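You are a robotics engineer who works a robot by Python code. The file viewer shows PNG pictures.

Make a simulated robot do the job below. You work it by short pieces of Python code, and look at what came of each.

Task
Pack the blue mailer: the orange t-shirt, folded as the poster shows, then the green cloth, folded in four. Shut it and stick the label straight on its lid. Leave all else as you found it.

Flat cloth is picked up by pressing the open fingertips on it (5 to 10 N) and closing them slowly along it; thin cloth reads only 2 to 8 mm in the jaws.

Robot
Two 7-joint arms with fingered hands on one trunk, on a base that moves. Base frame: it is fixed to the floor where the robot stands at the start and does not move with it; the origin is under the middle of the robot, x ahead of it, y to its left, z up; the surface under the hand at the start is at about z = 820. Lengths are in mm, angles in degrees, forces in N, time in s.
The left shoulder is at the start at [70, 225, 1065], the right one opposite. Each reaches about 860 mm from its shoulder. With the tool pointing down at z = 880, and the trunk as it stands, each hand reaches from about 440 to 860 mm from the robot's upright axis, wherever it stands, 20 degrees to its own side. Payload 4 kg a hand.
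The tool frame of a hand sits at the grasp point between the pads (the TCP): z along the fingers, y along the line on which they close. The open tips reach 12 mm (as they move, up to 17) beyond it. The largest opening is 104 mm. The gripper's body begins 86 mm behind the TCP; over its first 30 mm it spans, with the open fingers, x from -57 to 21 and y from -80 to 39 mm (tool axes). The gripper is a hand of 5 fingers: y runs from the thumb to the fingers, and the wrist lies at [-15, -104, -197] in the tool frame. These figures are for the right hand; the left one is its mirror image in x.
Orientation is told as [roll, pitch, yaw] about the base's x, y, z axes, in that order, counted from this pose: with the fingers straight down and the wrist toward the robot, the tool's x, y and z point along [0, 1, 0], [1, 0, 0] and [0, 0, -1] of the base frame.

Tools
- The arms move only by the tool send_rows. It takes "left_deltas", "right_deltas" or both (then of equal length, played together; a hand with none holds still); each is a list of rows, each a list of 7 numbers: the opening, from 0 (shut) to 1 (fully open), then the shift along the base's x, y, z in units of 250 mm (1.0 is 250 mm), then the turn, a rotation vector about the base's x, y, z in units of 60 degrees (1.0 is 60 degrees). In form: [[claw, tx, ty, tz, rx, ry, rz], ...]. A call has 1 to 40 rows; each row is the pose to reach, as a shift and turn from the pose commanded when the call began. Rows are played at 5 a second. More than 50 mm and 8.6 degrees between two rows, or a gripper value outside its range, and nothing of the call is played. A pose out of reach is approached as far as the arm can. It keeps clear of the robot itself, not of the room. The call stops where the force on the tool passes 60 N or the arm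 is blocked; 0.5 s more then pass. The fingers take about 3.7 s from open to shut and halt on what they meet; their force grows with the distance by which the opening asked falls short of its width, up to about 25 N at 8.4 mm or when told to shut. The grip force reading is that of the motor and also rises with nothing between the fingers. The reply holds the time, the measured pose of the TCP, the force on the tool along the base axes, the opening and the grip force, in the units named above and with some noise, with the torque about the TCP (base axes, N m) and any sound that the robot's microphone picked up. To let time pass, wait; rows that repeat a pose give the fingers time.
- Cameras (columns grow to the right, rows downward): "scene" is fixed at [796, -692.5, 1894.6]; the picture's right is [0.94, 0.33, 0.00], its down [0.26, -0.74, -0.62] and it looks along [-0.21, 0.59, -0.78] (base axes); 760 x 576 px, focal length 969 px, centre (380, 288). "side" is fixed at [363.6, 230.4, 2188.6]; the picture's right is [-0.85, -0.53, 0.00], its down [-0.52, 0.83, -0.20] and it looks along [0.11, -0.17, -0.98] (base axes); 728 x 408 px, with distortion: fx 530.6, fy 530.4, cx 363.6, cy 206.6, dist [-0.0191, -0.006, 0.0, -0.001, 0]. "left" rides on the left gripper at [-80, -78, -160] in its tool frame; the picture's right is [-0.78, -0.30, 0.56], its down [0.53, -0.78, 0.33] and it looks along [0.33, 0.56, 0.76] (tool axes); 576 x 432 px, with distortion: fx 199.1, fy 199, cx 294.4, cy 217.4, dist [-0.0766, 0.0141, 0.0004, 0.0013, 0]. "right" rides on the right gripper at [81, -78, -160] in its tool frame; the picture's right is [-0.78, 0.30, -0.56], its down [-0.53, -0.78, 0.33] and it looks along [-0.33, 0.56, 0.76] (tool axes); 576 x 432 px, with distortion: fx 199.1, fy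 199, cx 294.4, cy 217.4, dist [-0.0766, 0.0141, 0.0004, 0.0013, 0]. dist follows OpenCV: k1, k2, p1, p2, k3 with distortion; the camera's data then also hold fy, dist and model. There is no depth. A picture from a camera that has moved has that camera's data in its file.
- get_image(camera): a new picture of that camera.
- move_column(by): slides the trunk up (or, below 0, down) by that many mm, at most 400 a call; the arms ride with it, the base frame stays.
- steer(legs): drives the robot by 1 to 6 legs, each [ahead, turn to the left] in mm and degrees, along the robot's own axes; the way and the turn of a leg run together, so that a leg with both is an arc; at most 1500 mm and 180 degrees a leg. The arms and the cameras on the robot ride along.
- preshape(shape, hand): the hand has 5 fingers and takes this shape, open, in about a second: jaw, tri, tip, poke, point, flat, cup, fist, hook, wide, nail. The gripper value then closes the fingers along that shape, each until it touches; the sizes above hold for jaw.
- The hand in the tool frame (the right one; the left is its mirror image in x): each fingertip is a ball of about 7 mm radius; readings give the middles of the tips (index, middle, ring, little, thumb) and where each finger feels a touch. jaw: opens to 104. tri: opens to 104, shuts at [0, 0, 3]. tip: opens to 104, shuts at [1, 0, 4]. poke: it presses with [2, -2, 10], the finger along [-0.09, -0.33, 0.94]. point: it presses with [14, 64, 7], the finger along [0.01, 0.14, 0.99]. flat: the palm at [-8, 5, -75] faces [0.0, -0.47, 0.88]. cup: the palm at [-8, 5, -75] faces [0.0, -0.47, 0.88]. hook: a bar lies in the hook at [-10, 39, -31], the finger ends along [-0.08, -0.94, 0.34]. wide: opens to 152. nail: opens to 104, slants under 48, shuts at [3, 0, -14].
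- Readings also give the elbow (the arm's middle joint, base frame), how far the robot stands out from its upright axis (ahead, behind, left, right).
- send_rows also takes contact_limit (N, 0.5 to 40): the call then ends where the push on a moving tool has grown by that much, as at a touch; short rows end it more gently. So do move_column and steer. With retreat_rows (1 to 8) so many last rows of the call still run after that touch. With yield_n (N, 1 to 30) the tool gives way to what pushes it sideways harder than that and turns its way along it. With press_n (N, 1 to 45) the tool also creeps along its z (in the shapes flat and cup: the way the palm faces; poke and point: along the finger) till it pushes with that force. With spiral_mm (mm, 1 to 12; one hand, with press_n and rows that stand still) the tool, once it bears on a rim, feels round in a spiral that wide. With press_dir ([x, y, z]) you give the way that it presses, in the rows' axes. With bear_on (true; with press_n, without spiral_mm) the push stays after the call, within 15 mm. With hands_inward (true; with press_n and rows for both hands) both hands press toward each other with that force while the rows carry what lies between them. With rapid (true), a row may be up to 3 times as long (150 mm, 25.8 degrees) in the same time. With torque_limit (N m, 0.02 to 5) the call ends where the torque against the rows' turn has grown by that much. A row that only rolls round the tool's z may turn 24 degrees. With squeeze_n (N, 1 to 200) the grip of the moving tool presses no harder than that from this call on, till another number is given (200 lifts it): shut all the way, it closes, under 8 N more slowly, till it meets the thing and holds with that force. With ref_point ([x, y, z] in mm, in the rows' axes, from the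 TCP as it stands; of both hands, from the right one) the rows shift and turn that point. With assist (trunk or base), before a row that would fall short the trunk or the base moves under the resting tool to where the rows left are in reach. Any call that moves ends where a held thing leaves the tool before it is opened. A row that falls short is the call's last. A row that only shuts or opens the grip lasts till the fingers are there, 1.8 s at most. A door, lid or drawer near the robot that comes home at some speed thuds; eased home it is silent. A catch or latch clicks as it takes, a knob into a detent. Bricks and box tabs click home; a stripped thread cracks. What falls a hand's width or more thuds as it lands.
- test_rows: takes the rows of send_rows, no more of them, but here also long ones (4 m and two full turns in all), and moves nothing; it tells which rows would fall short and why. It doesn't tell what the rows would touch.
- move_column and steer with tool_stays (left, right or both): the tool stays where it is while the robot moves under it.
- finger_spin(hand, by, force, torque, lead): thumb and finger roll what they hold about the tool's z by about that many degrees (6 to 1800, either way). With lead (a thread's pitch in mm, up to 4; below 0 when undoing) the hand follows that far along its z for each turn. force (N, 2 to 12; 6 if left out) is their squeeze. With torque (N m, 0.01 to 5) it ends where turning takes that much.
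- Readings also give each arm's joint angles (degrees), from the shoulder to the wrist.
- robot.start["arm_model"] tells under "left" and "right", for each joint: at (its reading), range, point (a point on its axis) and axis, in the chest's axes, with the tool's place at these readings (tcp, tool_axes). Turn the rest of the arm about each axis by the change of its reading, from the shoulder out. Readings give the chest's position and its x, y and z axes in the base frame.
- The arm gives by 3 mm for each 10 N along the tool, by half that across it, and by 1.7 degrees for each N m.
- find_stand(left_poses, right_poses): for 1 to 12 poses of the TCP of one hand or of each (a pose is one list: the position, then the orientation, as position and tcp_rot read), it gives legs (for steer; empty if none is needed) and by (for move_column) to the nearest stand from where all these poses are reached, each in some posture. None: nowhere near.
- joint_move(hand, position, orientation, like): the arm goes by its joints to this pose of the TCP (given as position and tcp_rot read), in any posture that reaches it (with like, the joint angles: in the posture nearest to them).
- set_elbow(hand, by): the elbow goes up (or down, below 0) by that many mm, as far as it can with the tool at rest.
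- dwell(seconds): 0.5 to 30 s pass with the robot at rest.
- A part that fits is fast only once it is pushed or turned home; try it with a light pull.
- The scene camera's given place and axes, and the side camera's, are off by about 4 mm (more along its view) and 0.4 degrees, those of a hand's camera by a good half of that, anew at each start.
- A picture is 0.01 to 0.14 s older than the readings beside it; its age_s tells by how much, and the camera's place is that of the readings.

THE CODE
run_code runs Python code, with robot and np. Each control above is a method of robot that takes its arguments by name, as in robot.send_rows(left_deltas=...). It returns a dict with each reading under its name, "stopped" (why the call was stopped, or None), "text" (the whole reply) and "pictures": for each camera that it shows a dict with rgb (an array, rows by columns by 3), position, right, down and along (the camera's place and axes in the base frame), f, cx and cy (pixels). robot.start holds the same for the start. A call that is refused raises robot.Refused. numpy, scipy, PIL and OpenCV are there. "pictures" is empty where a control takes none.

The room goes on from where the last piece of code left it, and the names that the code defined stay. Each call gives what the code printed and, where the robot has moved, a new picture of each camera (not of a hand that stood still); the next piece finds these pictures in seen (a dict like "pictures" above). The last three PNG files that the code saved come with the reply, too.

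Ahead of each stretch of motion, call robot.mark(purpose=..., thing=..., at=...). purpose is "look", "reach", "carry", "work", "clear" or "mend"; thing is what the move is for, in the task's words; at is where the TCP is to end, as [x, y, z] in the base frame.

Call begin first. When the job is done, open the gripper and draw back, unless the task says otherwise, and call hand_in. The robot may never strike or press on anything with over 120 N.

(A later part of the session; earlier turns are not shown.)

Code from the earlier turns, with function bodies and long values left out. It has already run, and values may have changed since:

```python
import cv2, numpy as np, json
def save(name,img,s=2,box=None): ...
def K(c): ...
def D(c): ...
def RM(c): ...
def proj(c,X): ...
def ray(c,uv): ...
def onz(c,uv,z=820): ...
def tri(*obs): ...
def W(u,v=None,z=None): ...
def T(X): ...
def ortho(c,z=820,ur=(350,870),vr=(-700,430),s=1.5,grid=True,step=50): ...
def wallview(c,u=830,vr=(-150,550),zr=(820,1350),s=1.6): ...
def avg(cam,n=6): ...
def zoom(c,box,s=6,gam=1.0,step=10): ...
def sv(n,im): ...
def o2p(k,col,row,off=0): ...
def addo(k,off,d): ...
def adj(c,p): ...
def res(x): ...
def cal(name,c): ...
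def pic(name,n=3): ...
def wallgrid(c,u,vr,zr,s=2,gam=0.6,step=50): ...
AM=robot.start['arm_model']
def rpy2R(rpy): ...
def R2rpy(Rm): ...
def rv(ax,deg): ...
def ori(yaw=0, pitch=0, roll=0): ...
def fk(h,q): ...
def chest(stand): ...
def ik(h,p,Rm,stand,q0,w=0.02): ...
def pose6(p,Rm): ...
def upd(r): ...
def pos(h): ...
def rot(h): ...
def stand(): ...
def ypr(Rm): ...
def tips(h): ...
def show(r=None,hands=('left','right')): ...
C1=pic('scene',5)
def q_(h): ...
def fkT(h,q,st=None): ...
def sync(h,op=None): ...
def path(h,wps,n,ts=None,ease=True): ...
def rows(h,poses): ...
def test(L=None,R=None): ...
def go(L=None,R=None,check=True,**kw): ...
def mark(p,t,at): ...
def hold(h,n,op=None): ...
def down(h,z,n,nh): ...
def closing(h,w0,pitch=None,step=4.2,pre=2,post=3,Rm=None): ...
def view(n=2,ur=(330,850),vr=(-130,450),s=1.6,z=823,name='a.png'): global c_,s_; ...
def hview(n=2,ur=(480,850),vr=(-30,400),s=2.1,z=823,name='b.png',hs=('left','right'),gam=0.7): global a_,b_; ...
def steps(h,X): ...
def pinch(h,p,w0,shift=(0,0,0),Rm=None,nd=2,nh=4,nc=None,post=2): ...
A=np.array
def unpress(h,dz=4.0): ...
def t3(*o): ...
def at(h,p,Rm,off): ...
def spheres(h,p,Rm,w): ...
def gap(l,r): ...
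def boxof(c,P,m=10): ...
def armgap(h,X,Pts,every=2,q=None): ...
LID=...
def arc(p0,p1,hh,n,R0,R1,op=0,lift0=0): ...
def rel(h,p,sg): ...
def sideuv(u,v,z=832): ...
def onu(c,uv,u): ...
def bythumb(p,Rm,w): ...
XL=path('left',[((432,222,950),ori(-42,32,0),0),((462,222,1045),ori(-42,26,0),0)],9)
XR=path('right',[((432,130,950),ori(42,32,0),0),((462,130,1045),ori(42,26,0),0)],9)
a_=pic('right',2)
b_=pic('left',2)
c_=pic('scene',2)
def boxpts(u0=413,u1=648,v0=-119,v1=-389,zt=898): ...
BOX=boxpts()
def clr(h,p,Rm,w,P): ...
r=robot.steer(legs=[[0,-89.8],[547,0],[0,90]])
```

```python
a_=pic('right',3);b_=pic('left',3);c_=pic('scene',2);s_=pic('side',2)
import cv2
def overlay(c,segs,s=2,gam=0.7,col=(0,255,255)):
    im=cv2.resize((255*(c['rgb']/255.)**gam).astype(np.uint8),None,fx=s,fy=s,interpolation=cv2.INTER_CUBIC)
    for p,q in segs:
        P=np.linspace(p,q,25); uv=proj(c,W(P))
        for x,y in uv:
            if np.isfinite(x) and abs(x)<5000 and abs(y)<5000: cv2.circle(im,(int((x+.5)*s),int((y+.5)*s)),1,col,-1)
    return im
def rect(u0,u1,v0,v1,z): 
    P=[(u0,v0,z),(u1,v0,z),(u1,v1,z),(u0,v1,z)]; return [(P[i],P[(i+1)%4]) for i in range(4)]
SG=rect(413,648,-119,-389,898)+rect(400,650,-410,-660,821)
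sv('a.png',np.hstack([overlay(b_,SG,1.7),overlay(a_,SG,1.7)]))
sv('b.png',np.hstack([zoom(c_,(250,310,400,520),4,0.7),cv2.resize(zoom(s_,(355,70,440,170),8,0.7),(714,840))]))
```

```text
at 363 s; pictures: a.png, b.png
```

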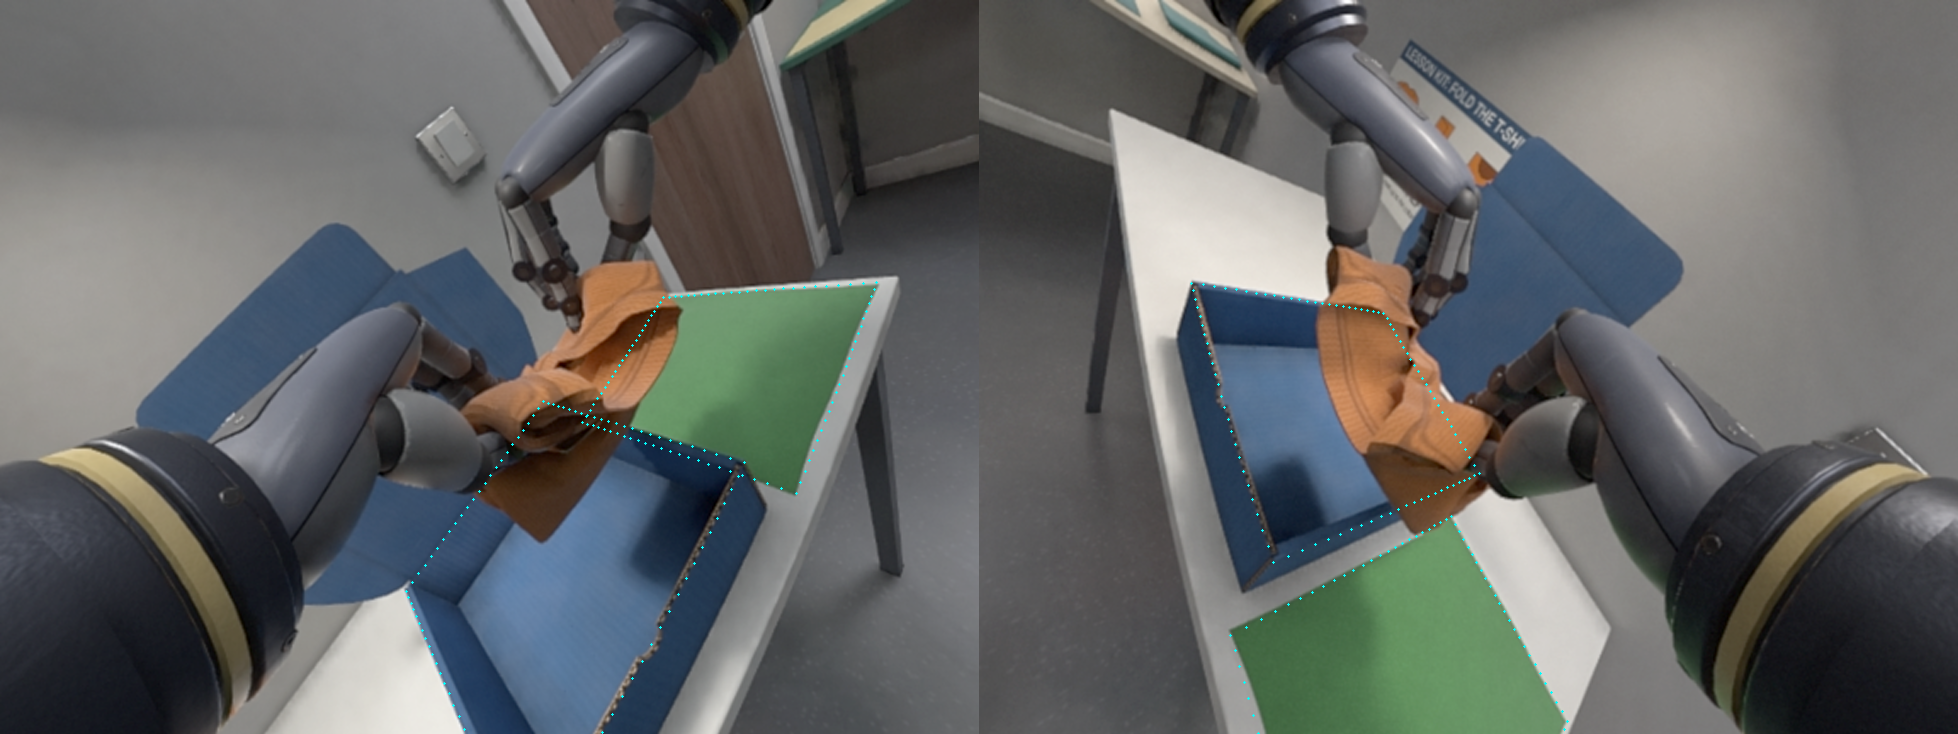

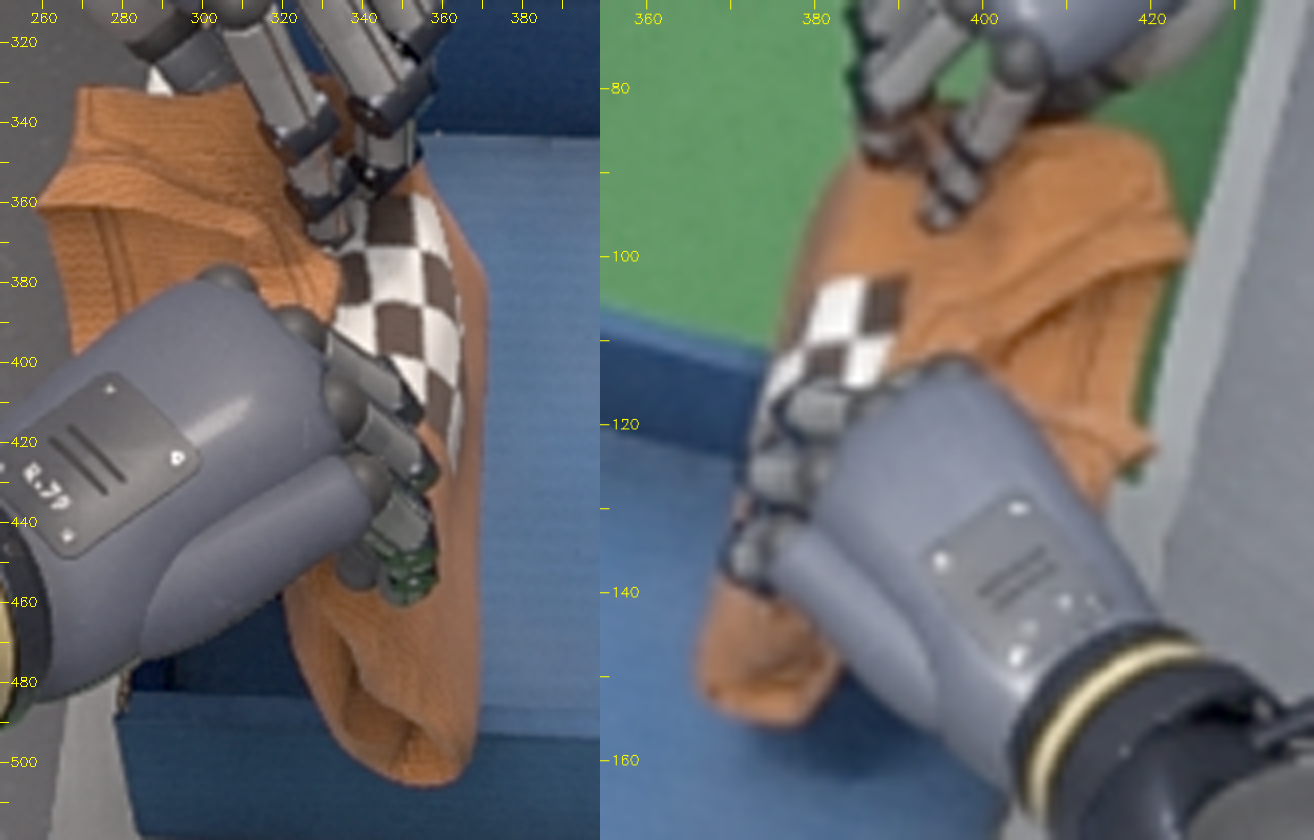

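```python
print('L',t3((b_,(318,317)),(s_,(372,153))),'R',t3((a_,(260,313)),(c_,(356,504))))
def byfinger(p,Rm,w): return (A(p,float)-T(Rm@A([0,(w/2+7),3.5])),Rm,w)
VM=-256
def mir(wp):
    p,Rm,w=wp; y,pt,rl=ypr(Rm); return ((p[0],2*VM-p[1],p[2]),ori(-y,pt,-rl),w)
for yaw,pit,w,z in((34,22,0,842),(30,22,0,842),(30,26,0,842),(36,10,30,842),(38,0,60,842),(38,-5,70,842),(40,-8,74,842),(42,-5,70,842),(35,-5,76,842)):
    wp=byfinger((518,VM-43,z),ori(yaw,pit,0),w); m=mir(wp)
    S,rr=spheres('right',*wp)
    print(yaw,pit,w,wp[0].round(),'thumb',S[24].round(),clr('right',*wp,BOX),clr('left',*m,BOX),gap(m,wp),'camgap',round(2*(VM-S[28][1])-56))
```

```text
[ 494.9 -264.   940.4] [2.2, 2.2]
[ 504.6 -419.2  930.4] [0.1, 0.1]
L [ 494.9 -264.   940.4] R [ 504.6 -419.2  930.4]
34 22 0 [ 512. -303.  843.] thumb [ 507. -306.  837.] (11, 27) (13, 27) (np.float64(45.2), 2, 2) camgap 52
30 22 0 [ 511. -303.  843.] thumb [ 507. -306.  837.] (10, 27) (10, 27) (np.float64(29.8), 28, 28) camgap 30
30 26 0 [ 511. -303.  842.] thumb [ 507. -305.  836.] (7, 21) (7, 27) (np.float64(37.8), 28, 28) camgap 38
36 10 30 [ 500. -312.  842.] thumb [ 483. -325.  835.] (9, 27) (13, 27) (np.float64(40.2), 2, 2) camgap 48
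38 0 60 [ 489. -322.  846.] thumb [ 460. -345.  842.] (10, 26) (14, 26) (np.float64(37.9), 2, 2) camgap 44
38 -5 70 [ 485. -325.  849.] thumb [ 452. -350.  850.] (8, 26) (12, 26) (np.float64(32.0), 28, 28) camgap 32
40 -8 74 [ 485. -327.  852.] thumb [ 451. -355.  855.] (5, 26) (9, 26) (np.float64(32.0), 28, 28) camgap 32
42 -5 70 [ 487. -327.  849.] thumb [ 456. -355.  850.] (3, 26) (7, 26) (np.float64(34.8), 2, 2) camgap 51
35 -5 76 [ 482. -325.  849.] thumb [ 445. -350.  850.] (9, 26) (9, 26) (np.float64(21.5), 28, 28) camgap 22
at 363 s; pictures: none, as the robot has not moved
```

```python
wr=[((535,-318,1035),ori(40,27,0),0),((580,-303,995),ori(36,28,0),0),((590,-303,948),ori(35,28,0),0)]
wl=[((535,-224,1035),ori(-38,27,0),0),((580,-209,995),ori(-36,28,0),0),((590,-209,948),ori(-35,28,0),0)]
XR=path('right',wr,12);XL=path('left',wl,12)
print(steps('left',XL),steps('right',XR),[gap((a[0],a[1],3),(b[0],b[1],3))[0] for a,b in zip(XL,XR)])
print(armgap('right',XR,LID),armgap('left',XL,LID))
mark('carry','orange t-shirt',(590,-256,948))
r=go(L=XL,R=XR)
```

```text
(np.float64(24.2), np.float64(0.8)) (np.float64(23.6), np.float64(1.5)) [np.float64(45.7), np.float64(45.7), np.float64(45.8), np.float64(46.0), np.float64(46.4), np.float64(47.2), np.float64(48.1), np.float64(48.9), np.float64(49.5), np.float64(49.6), np.float64(49.6), np.float64(49.7)]
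[(263, 122), (242, 104), (219, 79), (189, 48), (165, 26), (158, 19), (158, 19)] [(262, 129), (243, 110), (218, 83), (190, 50), (165, 26), (158, 19), (158, 19)]
test: every row is in reach
t 366.8 stopped: None
  > left joints allow a turn about the tool's z of: [0.0, -150.0]
  > right joints allow a turn about the tool's z of: [140.0, -50.0]
stand [ -20.8 -374.2    2.9 1146.3]
left [ 589.7 -209.6  948.1] ypr [-35.4  28.    0.3] F [-1.7 -2.6 -0.2] w 0.0 g 24.2 elbow [ 220.  121. 1078.] q [ 70.  54. -76. 106.  54. -27.  26.]
right [ 589.5 -302.7  948.4] ypr [35.2 27.9 -0.1] F [-2.4  0.4 -3.2] w 0.0 g 24.9 elbow [ 362. -719. 1089.] q [ 79.  28. -89. 103.  23. -47.  68.]
at 367 s; pictures: scene, right, left, side
```

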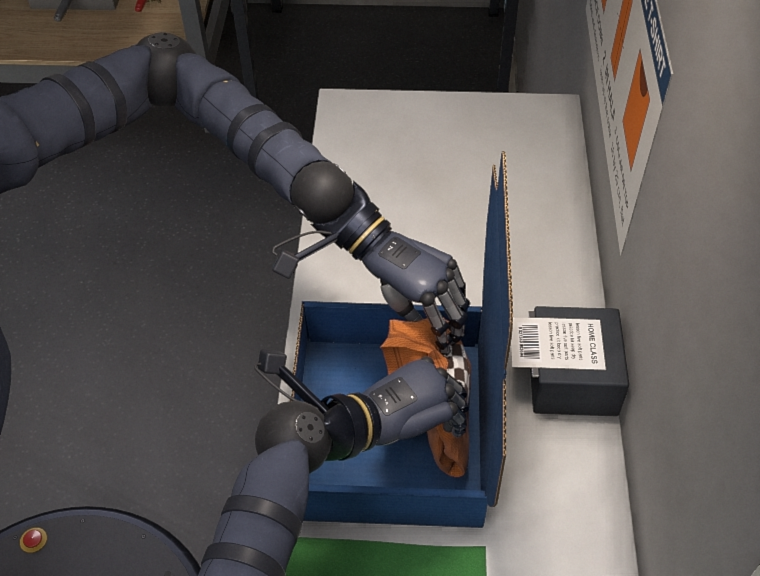

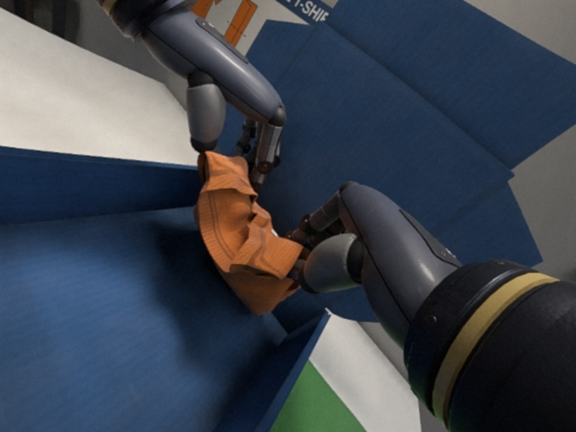

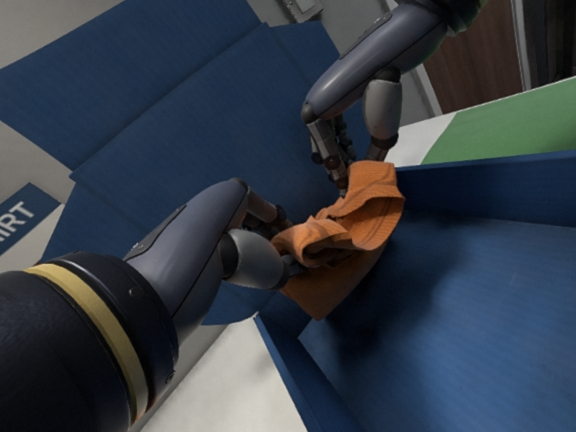

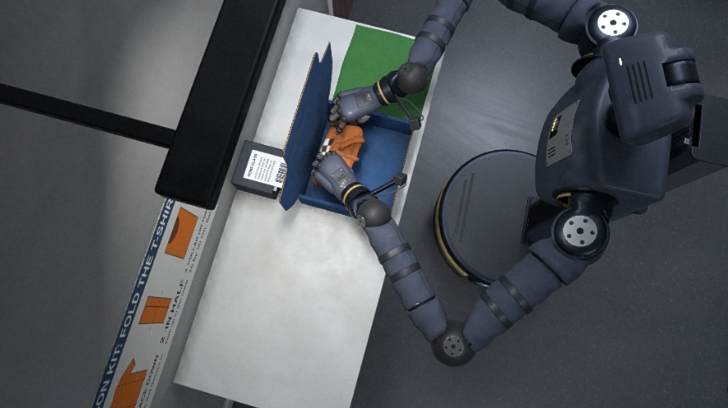

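```python
wr=[((581,-303,932),ori(35,30,0),0),((555,-303,906),ori(35,32,0),0),((532,-303,877),ori(34,29,0),0),((515,-303,845),ori(33,22,0),0)]
wl=[mir(w) for w in wr]
XR=path('right',wr,13);XL=path('left',wl,13)
print(steps('left',XL),steps('right',XR),[float(gap((a[0],a[1],3),(b[0],b[1],3))[0]) for a,b in zip(XL,XR)])
print([clr('right',x[0],x[1],3,BOX)[0] for x in XR])
mark('carry','orange t-shirt',(515,-256,845))
r=go(L=XL,R=XR)
```

```text
(np.float64(12.6), np.float64(2.1)) (np.float64(12.6), np.float64(2.1)) [50.3, 51.2, 52.1, 52.7, 53.4, 53.8, 52.7, 51.7, 50.4, 48.3, 46.5, 45.1, 44.0]
[54, 52, 51, 45, 39, 31, 25, 19, 15, 13, 12, 12, 13]
test: every row is in reach
t 370.0 stopped: None
  > left joints allow a turn about the tool's z of: [20.0, -100.0]
  > right joints allow a turn about the tool's z of: [120.0, -190.0]
stand [ -21.5 -374.3    2.9 1147.6]
left [ 515.2 -210.3  848.1] ypr [-33.2  22.5   0. ] F [ 2.3 -3.4  3.9] w 0.0 g 24.9 elbow [ 176.  128. 1025.] q [ 49.  57. -70. 115.  32. -31.  38.]
right [ 514.5 -302.4  847.5] ypr [33.1 22.5  0. ] F [-1.3  3.6  2.7] w 0.0 g 24.6 elbow [ 342. -715. 1022.] q [ 65.  27. -91. 110.   9. -57.  73.]
at 370 s; pictures: scene, right, left, side
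```

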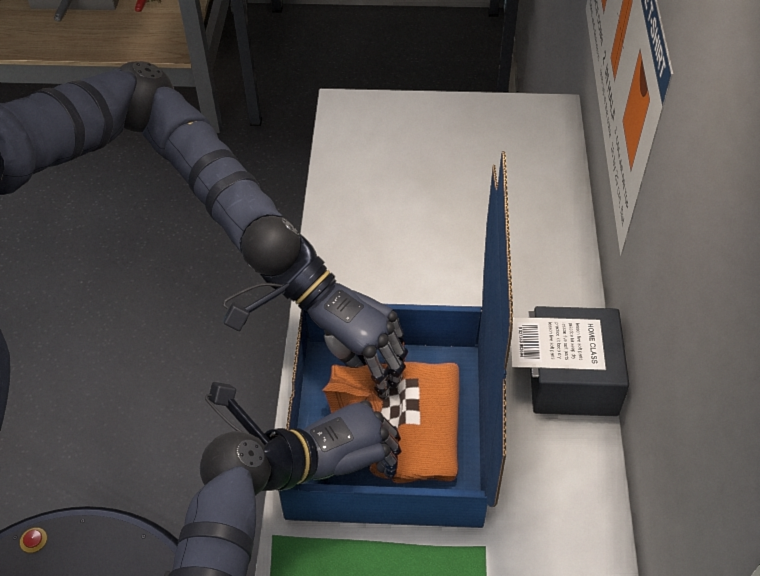

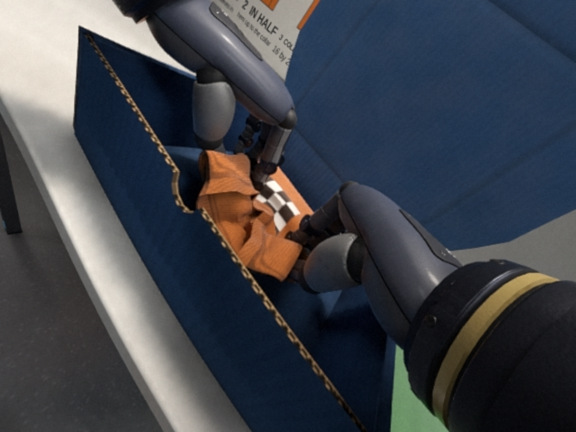

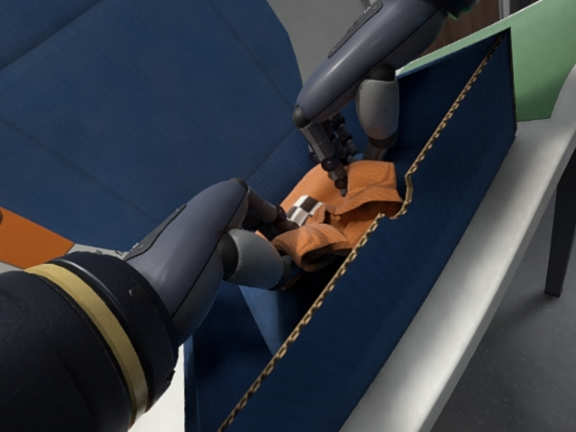

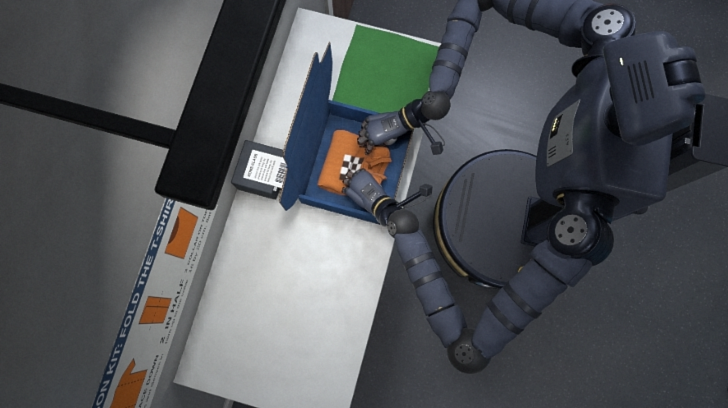

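```python
view(3,(380,720),(-430,-80),2.6,845)
sv('b.png',np.hstack([zoom(c_,(270,290,520,540),3.6,0.7),zoom(C1,(270,290,520,540),3.6,0.7)]))
print(tips('left'),tips('right'))
```

```text
[[ 520.8 -221.   847.4]
 [ 528.8 -206.4  846.9]
 [ 530.3 -187.5  849.1]
 [ 536.1 -173.   860.1]
 [ 506.3 -210.   841.8]] [[ 515.7 -293.9  844.1]
 [ 526.4 -310.2  844.8]
 [ 526.7 -326.3  848.3]
 [ 535.3 -339.4  859.3]
 [ 506.  -308.6  838.9]]
at 370 s; pictures: a.png, b.png
```

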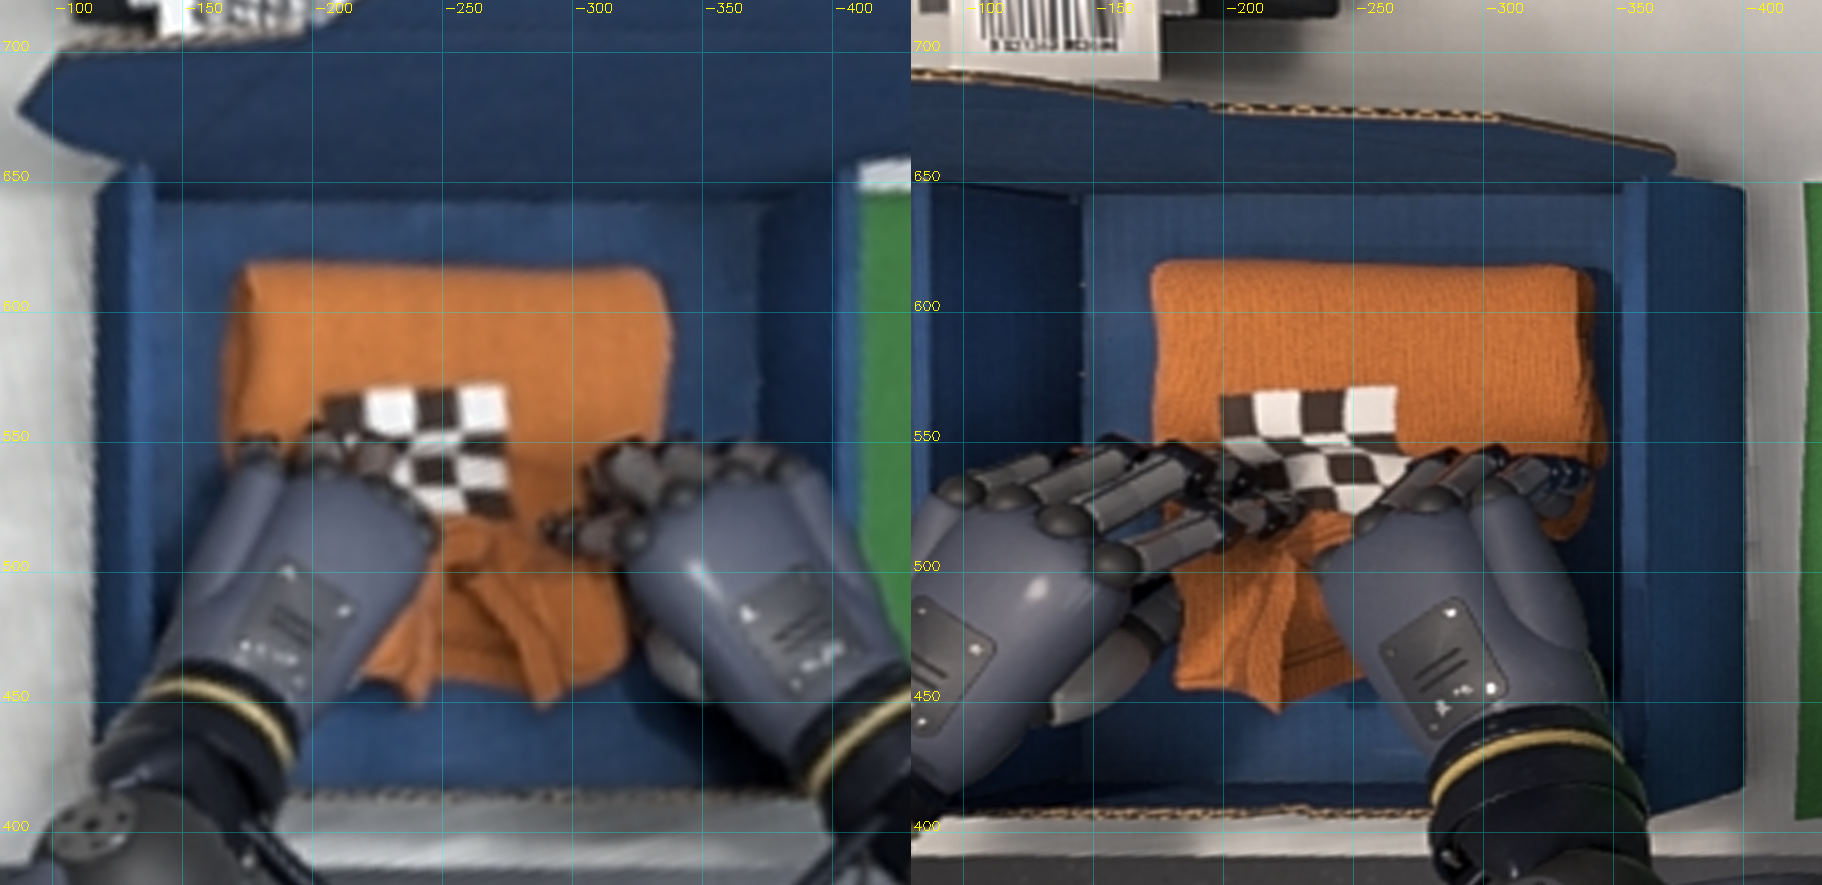

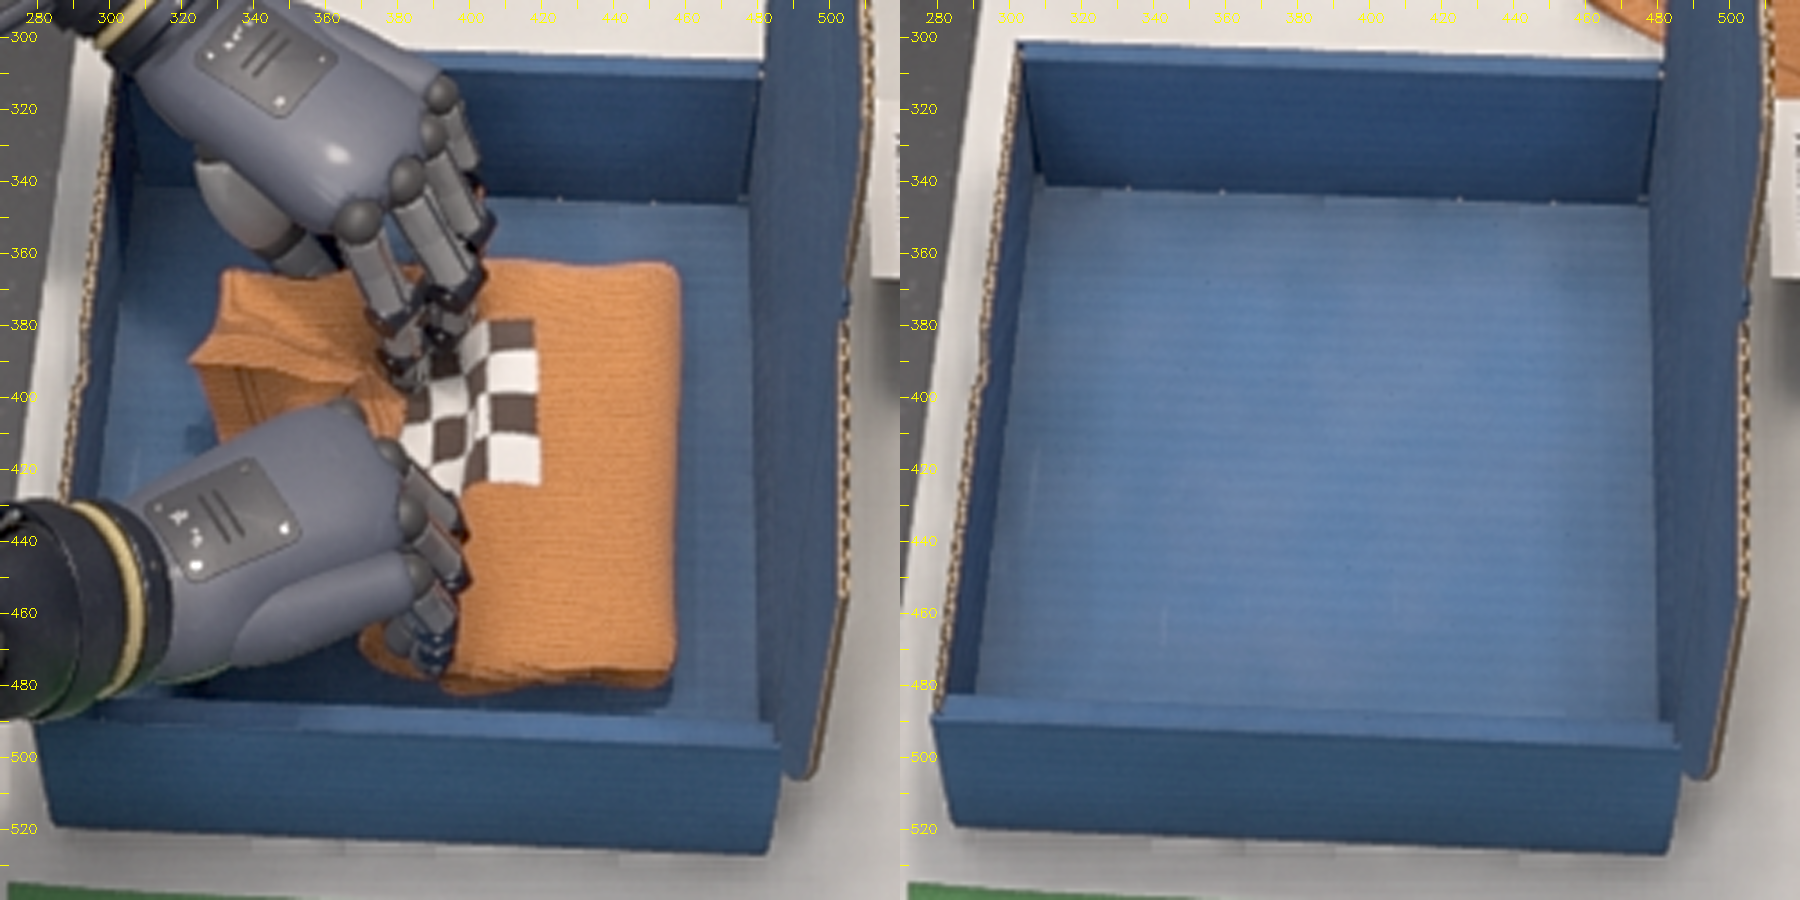

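```python
def seq(h,items):
    """items: list of (pos,R,w_mm) -> poses"""
    return [(A(p,float),Rm,float(np.clip(w/104,0,1))) for p,Rm,w in items]
wr=[((518,-303,847),ori(33,22,0),0),((522,-303,847),ori(33,22,0),0)]
n=14
for i in range(1,n+1):
    s=i/n; w=70*s
    wr.append(byfinger((528.5,-299,847+1*s),ori(33+5*s,22-26*min(1,s*1.0),0),w))
for dz,du,pt in((2,0,-4),(12,-1,-3),(32,-4,0),(58,-10,4),(80,-16,8),(90,-19,10)):
    wr.append(byfinger((528.5+du,-299-dz*0.1,848+dz),ori(38,pt,0),70))
wl=[mir(w) for w in wr]
XR=seq('right',wr);XL=seq('left',wl)
print(steps('left',XL),steps('right',XR),[float(gap(a,b)[0]) for a,b in zip(wl,wr)])
print([clr('right',*x,BOX)[0] for x in wr])
mark('clear','orange t-shirt',(wr[-1][0][0],-256,wr[-1][0][2]))
r=go(L=XL,R=XR)
view(2,(380,720),(-430,-80),2.6,845)
```

```text
(np.float64(24.0), np.float64(4.0)) (np.float64(24.0), np.float64(4.0)) [44.9, 44.9, 44.6, 43.9, 43.2, 42.5, 41.8, 41.2, 40.6, 40.0, 39.4, 38.9, 38.4, 37.8, 37.3, 35.7, 36.1, 40.2, 47.1, 56.2, 63.3, 66.2]
[12, 12, 12, 11, 11, 11, 11, 11, 11, 12, 13, 14, 12, 11, 9, 7, 7, 8, 6, 12, 19, 24]
test: every row is in reach
t 375.1 stopped: None
  > left joints allow a turn about the tool's z of: [190.0, -140.0]
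  > right joints allow a turn about the tool's z of: [120.0, -210.0]
stand [ -20.7 -374.2    2.9 1146.4]
left [ 476.2 -178.1  934.4] ypr [-38.   10.    0.1] F [-0.6 -0.5  0.6] w 69.8 g 0.1 elbow [ 173.  152. 1101.] q [ 71.  65. -75. 122.  67. -47.  20.]
right [ 476.5 -333.5  934.7] ypr [37.8 10.   0.1] F [-3.3  0.6 -0.8] w 69.0 g 0.0 elbow [ 356. -739. 1112.] q [ 83.  32. -89. 119.  43. -63.  62.]
at 375 s; pictures: scene, right, left, side, a.png
```

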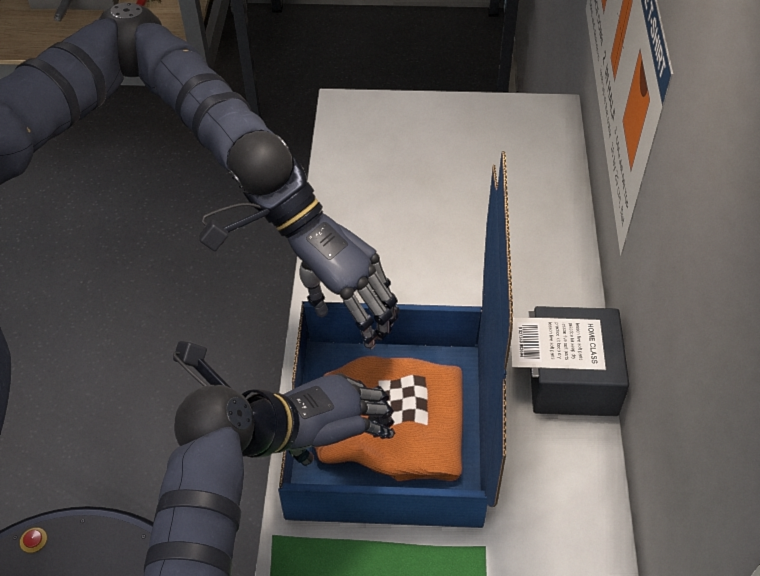

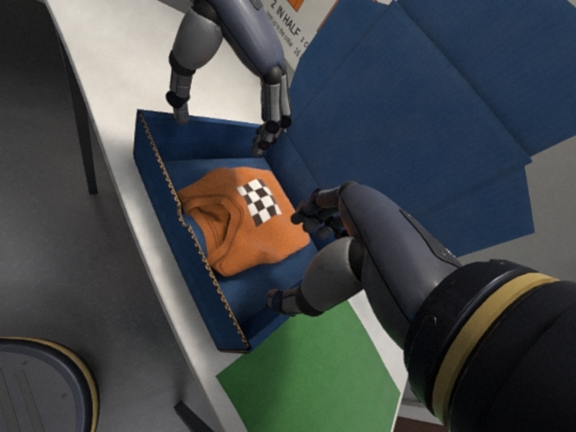

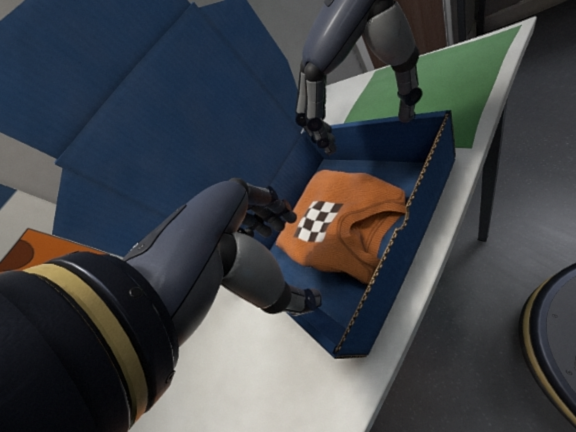

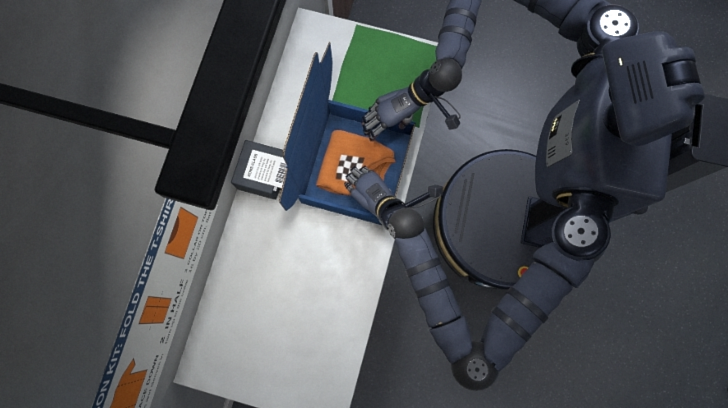

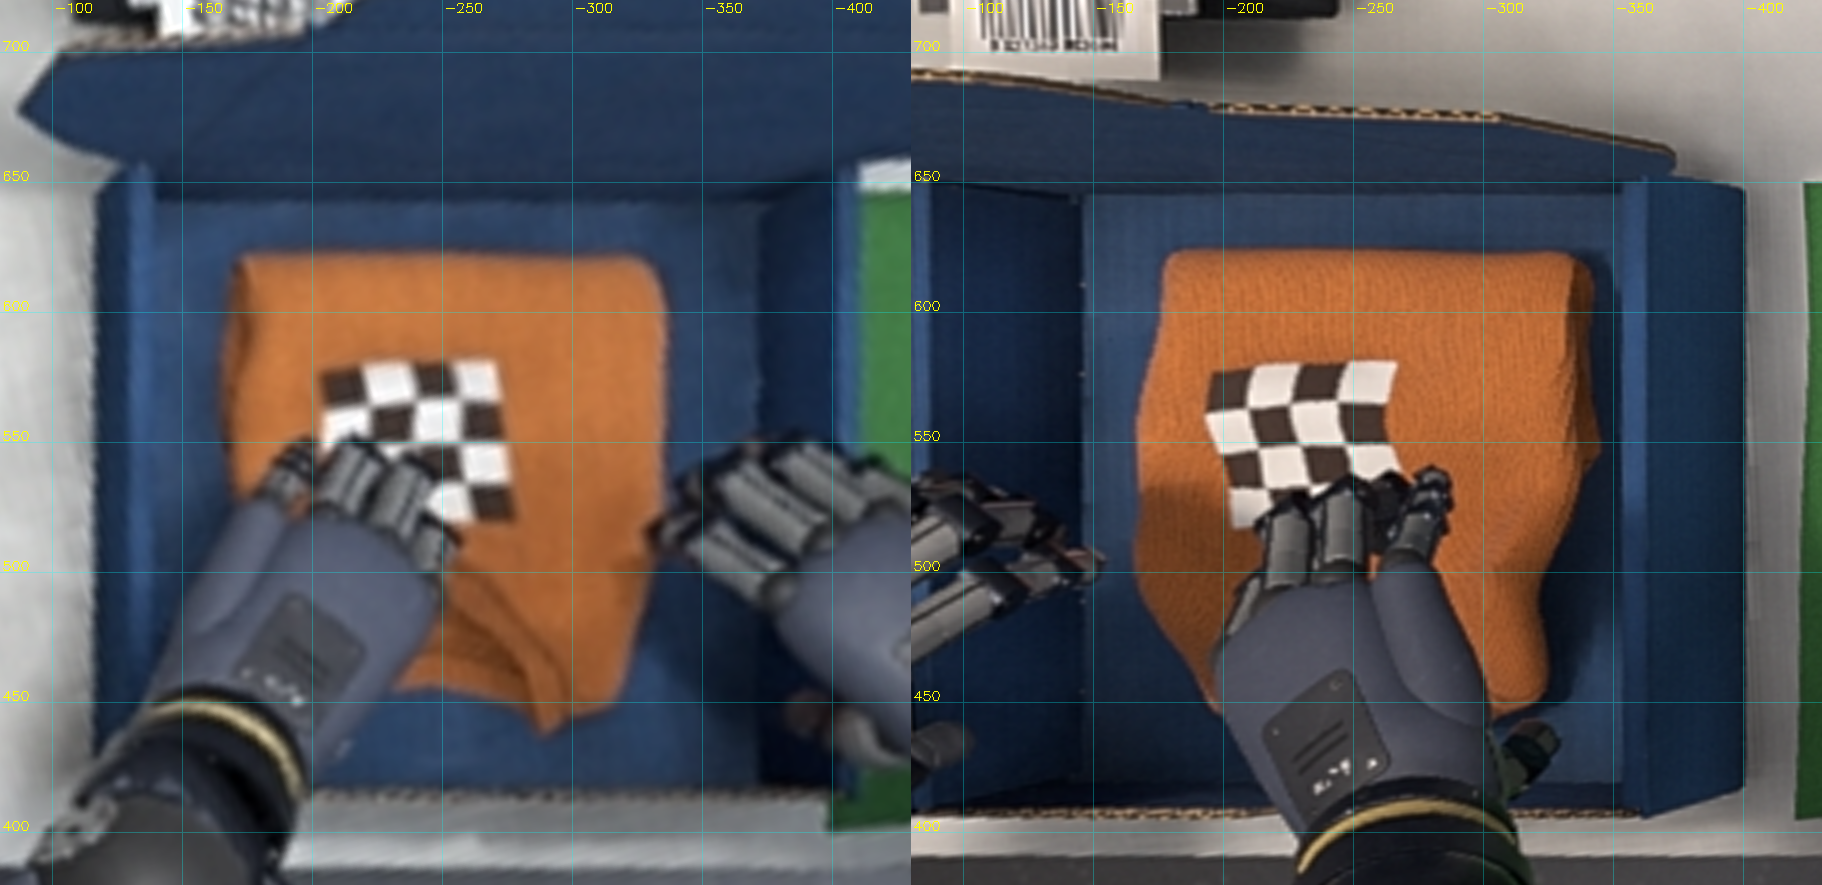

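```python
a_=pic('right',4);b_=pic('left',4)
sv('b.png',np.hstack([zoom(b_,(260,150,430,300),5.6,0.7),zoom(a_,(160,145,330,295),5.6,0.7)]))
sv('c.png',np.hstack([zoom(c_,(300,345,480,495),5,0.8),cv2.resize(zoom(s_,(305,120,410,208),8,0.8),(895,750))]))
```

```text
at 375 s; pictures: b.png, c.png
```

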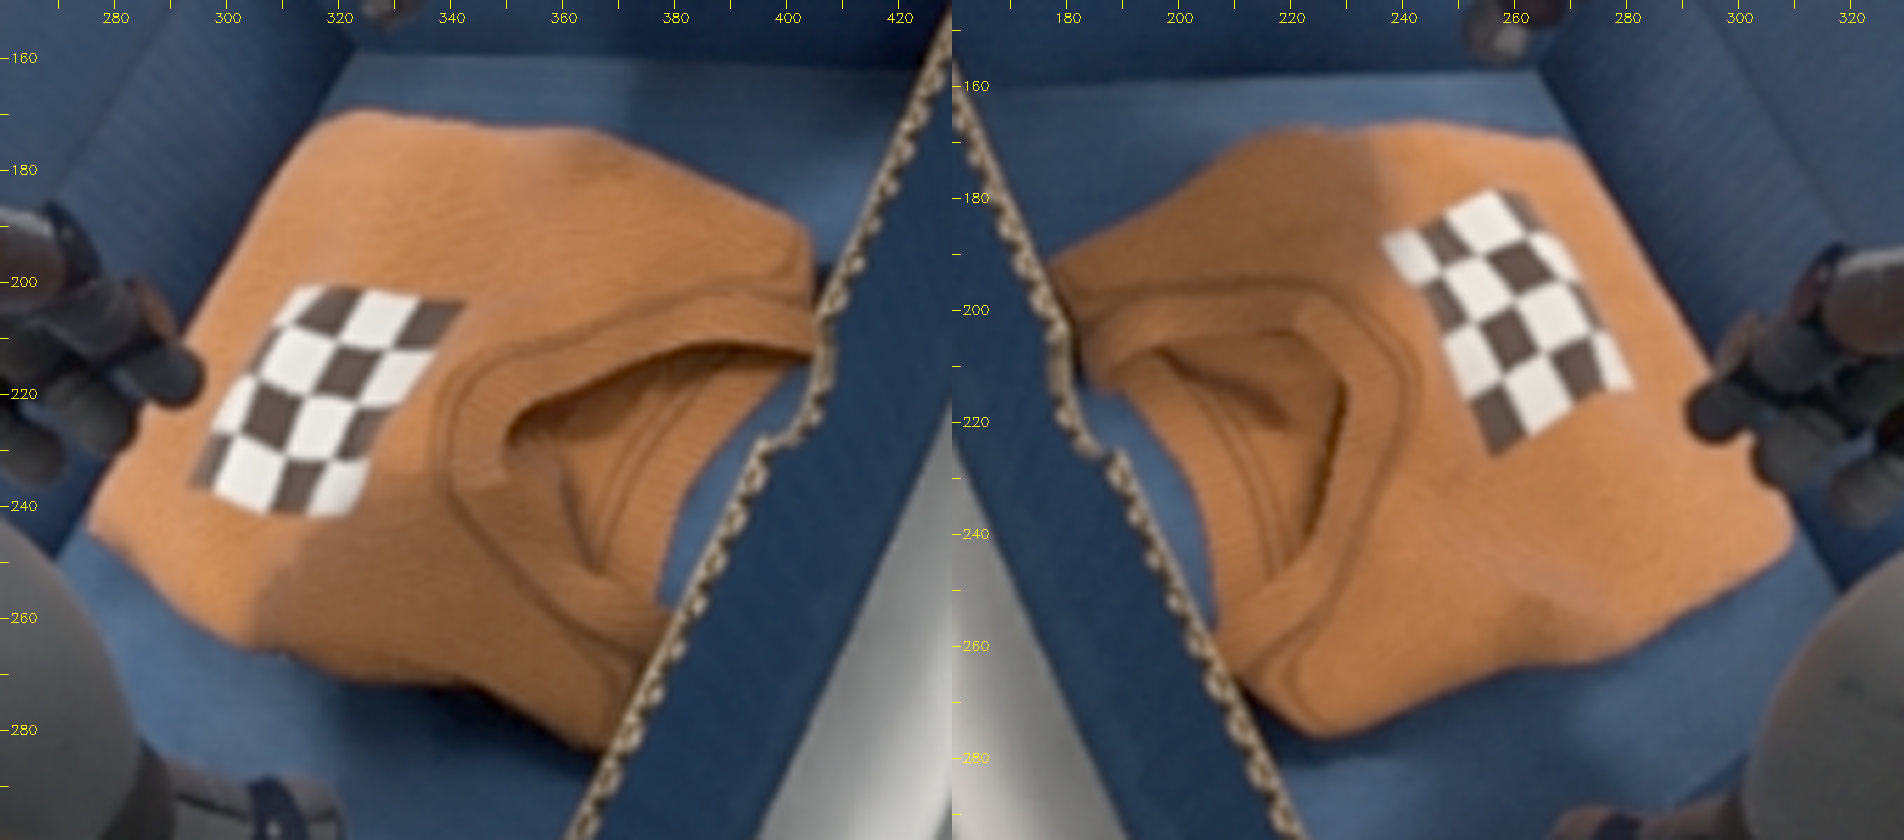

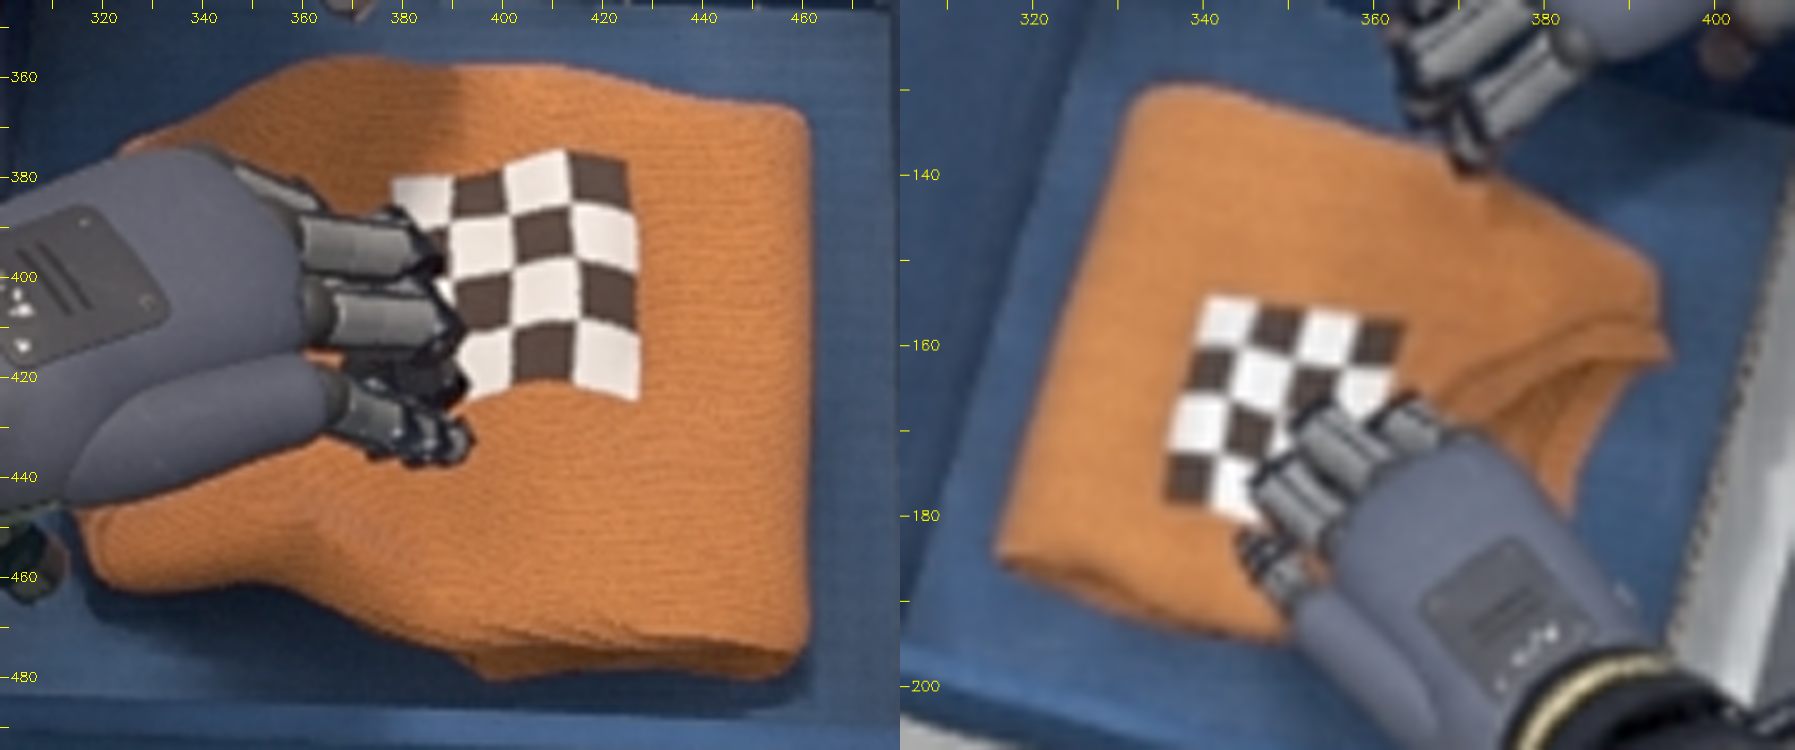

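```python
for nm,l,rr in(('far-right',(313,201),(281,214)),('near-right',(343,203.5),(256,226)),('far-left',(293.5,236),(262,179)),('near-left',(322,241.5),(236,187)),('centre',(316,221),(260,198.5)),('R shoulder',(403,191),(225,275))):
    print(nm); t3((b_,l),(a_,rr))
# dense height by plane sweep
def sweep(cams,ur,vr,zs,s=1.0,k=7):
    best=None
    C=[]
    for z in zs:
        ims=[]
        for c in cams:
            U,V=np.meshgrid(np.arange(ur[1],ur[0],-1/s),np.arange(vr[1],vr[0],-1/s),indexing='ij')
            P=np.stack([U.ravel(),V.ravel(),np.full(U.size,z)],1)
            uv=proj(c,W(P)).astype(np.float32).reshape(U.shape+(2,))
            g=cv2.remap(c['rgb'].astype(np.float32).mean(2),uv[...,0],uv[...,1],cv2.INTER_LINEAR)
            g=g-cv2.blur(g,(k*2+1,k*2+1)); g=g/np.sqrt(cv2.blur(g*g,(k*2+1,k*2+1))+4)
            ims.append(g)
        C.append(cv2.blur(ims[0]*ims[1],(k*2+1,k*2+1)))
    C=A(C); return A(zs)[C.argmax(0)],C.max(0)
H,Q=sweep([a_,b_],(420,640),(-350,-150),np.arange(824,895,2.))
np.set_printoptions(linewidth=200)
print('v   ',np.arange(-160,-350,-12))
for i in range(10,220,12): print(640-i,' '.join(('%4d'%(H[i,j]-823) if Q[i,j]>0.5 else '   .') for j in range(10,200,12)))
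```

```text
far-right
[ 576.9 -268.7  852.7] [0.5, 0.5]
near-right
[ 517.4 -275.1  855.3] [0.1, 0.1]
far-left
[ 572.8 -201.3  857.1] [0.4, 0.4]
near-left
[ 514.4 -211.   860.3] [0.0, 0.0]
centre
[ 545.6 -236.4  858.4] [0.9, 0.9]
R shoulder
[ 450.8 -316.8  842.1] [0.1, 0.1]
v    [-160 -172 -184 -196 -208 -220 -232 -244 -256 -268 -280 -292 -304 -316 -328 -340]
630    .   15   13   13   13    .    .    .   15    .    .    .    .    .   15   17
618    .   23   23   23   23    .    .   25   25   25    .    .    .   25   23   25
606   33   35   33   33   33    .    .   35   35   35    .    .    .   33   31   35
594   35   43   45   43   43    .    .   45   45   45    .    .    .    .   31   43
582   57   27   55   53   53    .    .   55   55   55    .    .    .   57   55    .
570    .   29   63   65   63   39   39   65   65   65   67    .   59   63   63   29
558    .   29    .    .   39   39   41   43   41   71    .    .    .    .   29   29
546   29   29    .    .   31   35   37   37   37   35    .    .    .    .   29   27
534    .   53    .    .   31   35   33   35   35   33    .    .    .    .   59   59
522    .   53    .   67   33   35   35   35   35   33    .    .    .    .   59   59
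510    .   55    .    .    .   41    .   33    .    1    .    .    .    .   33   59
498    .    .    .    .    .    .   71   71   41    1    .    .    .    .   35    .
486    .   61    .    .    .   39   41   33   31   33   33    .    .    .   35    .
474    .   61   33    .    .    .   13    9    7   25   31    .    .    .   31    .
462    .    .   67    .   29   25   15    1    5   55   23   27    .   25   69    .
450    .    .   71    .   25   47    .    5    5    5    .    .    .    1   69    .
438   21   21   71   21   53    .    .    .   29    .    .    .   21    .   71   19
426   63   47   59   63   47   63    .    .   31    .   59   47    .   59   47   35
at 375 s; pictures: none, as the robot has not moved
```

```python
Rr=ori(36,6,0)
top=byfinger((511,-293,885),Rr,26); low=byfinger((511,-293,846),Rr,22)
XR=path('right',[top,low],10,ts=[6,10]); XL=path('left',[mir(top),mir(low)],10,ts=[6,10])
wr=[byfinger((511,-293,845),ori(36,6,0),22)]
for i in range(1,7): wr.append(byfinger((511,-293,845),ori(36+0.3*i,6-0.4*i,0),22+4*i))
for dz in(3,14,36,62,84,95): wr.append(byfinger((511+dz*0.05,-293-dz*0.15,845+dz),ori(38,3.6,0),46))
XR+=seq('right',wr);XL+=seq('left',[mir(w) for w in wr])
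print(steps('left',XL),steps('right',XR),[float(gap((a[0],a[1],a[2]*104),(b[0],b[1],b[2]*104))[0]) for a,b in zip(XL,XR)])
print([clr('right',x[0],x[1],x[2]*104,BOX)[0] for x in XR]); print([spheres('right',*w)[0][24].round().tolist() for w in wr[:7:3]])
print(test(XL,XR))
```

```text
(np.float64(26.3), np.float64(0.9)) (np.float64(26.3), np.float64(0.9)) [59.9, 50.6, 39.6, 30.0, 24.1, 21.3, 20.3, 19.6, 19.3, 19.3, 19.3, 21.8, 23.3, 23.8, 24.4, 25.0, 25.7, 26.5, 29.8, 36.4, 44.2, 50.8, 54.1]
[25, 28, 30, 33, 36, 32, 29, 27, 21, 18, 17, 17, 16, 15, 15, 14, 14, 16, 18, 23, 26, 36, 43]
[[482.0, -314.0, 842.0], [473.0, -322.0, 841.0], [464.0, -330.0, 842.0]]
test: every row is in reach
True
at 375 s; pictures: scene, side
```

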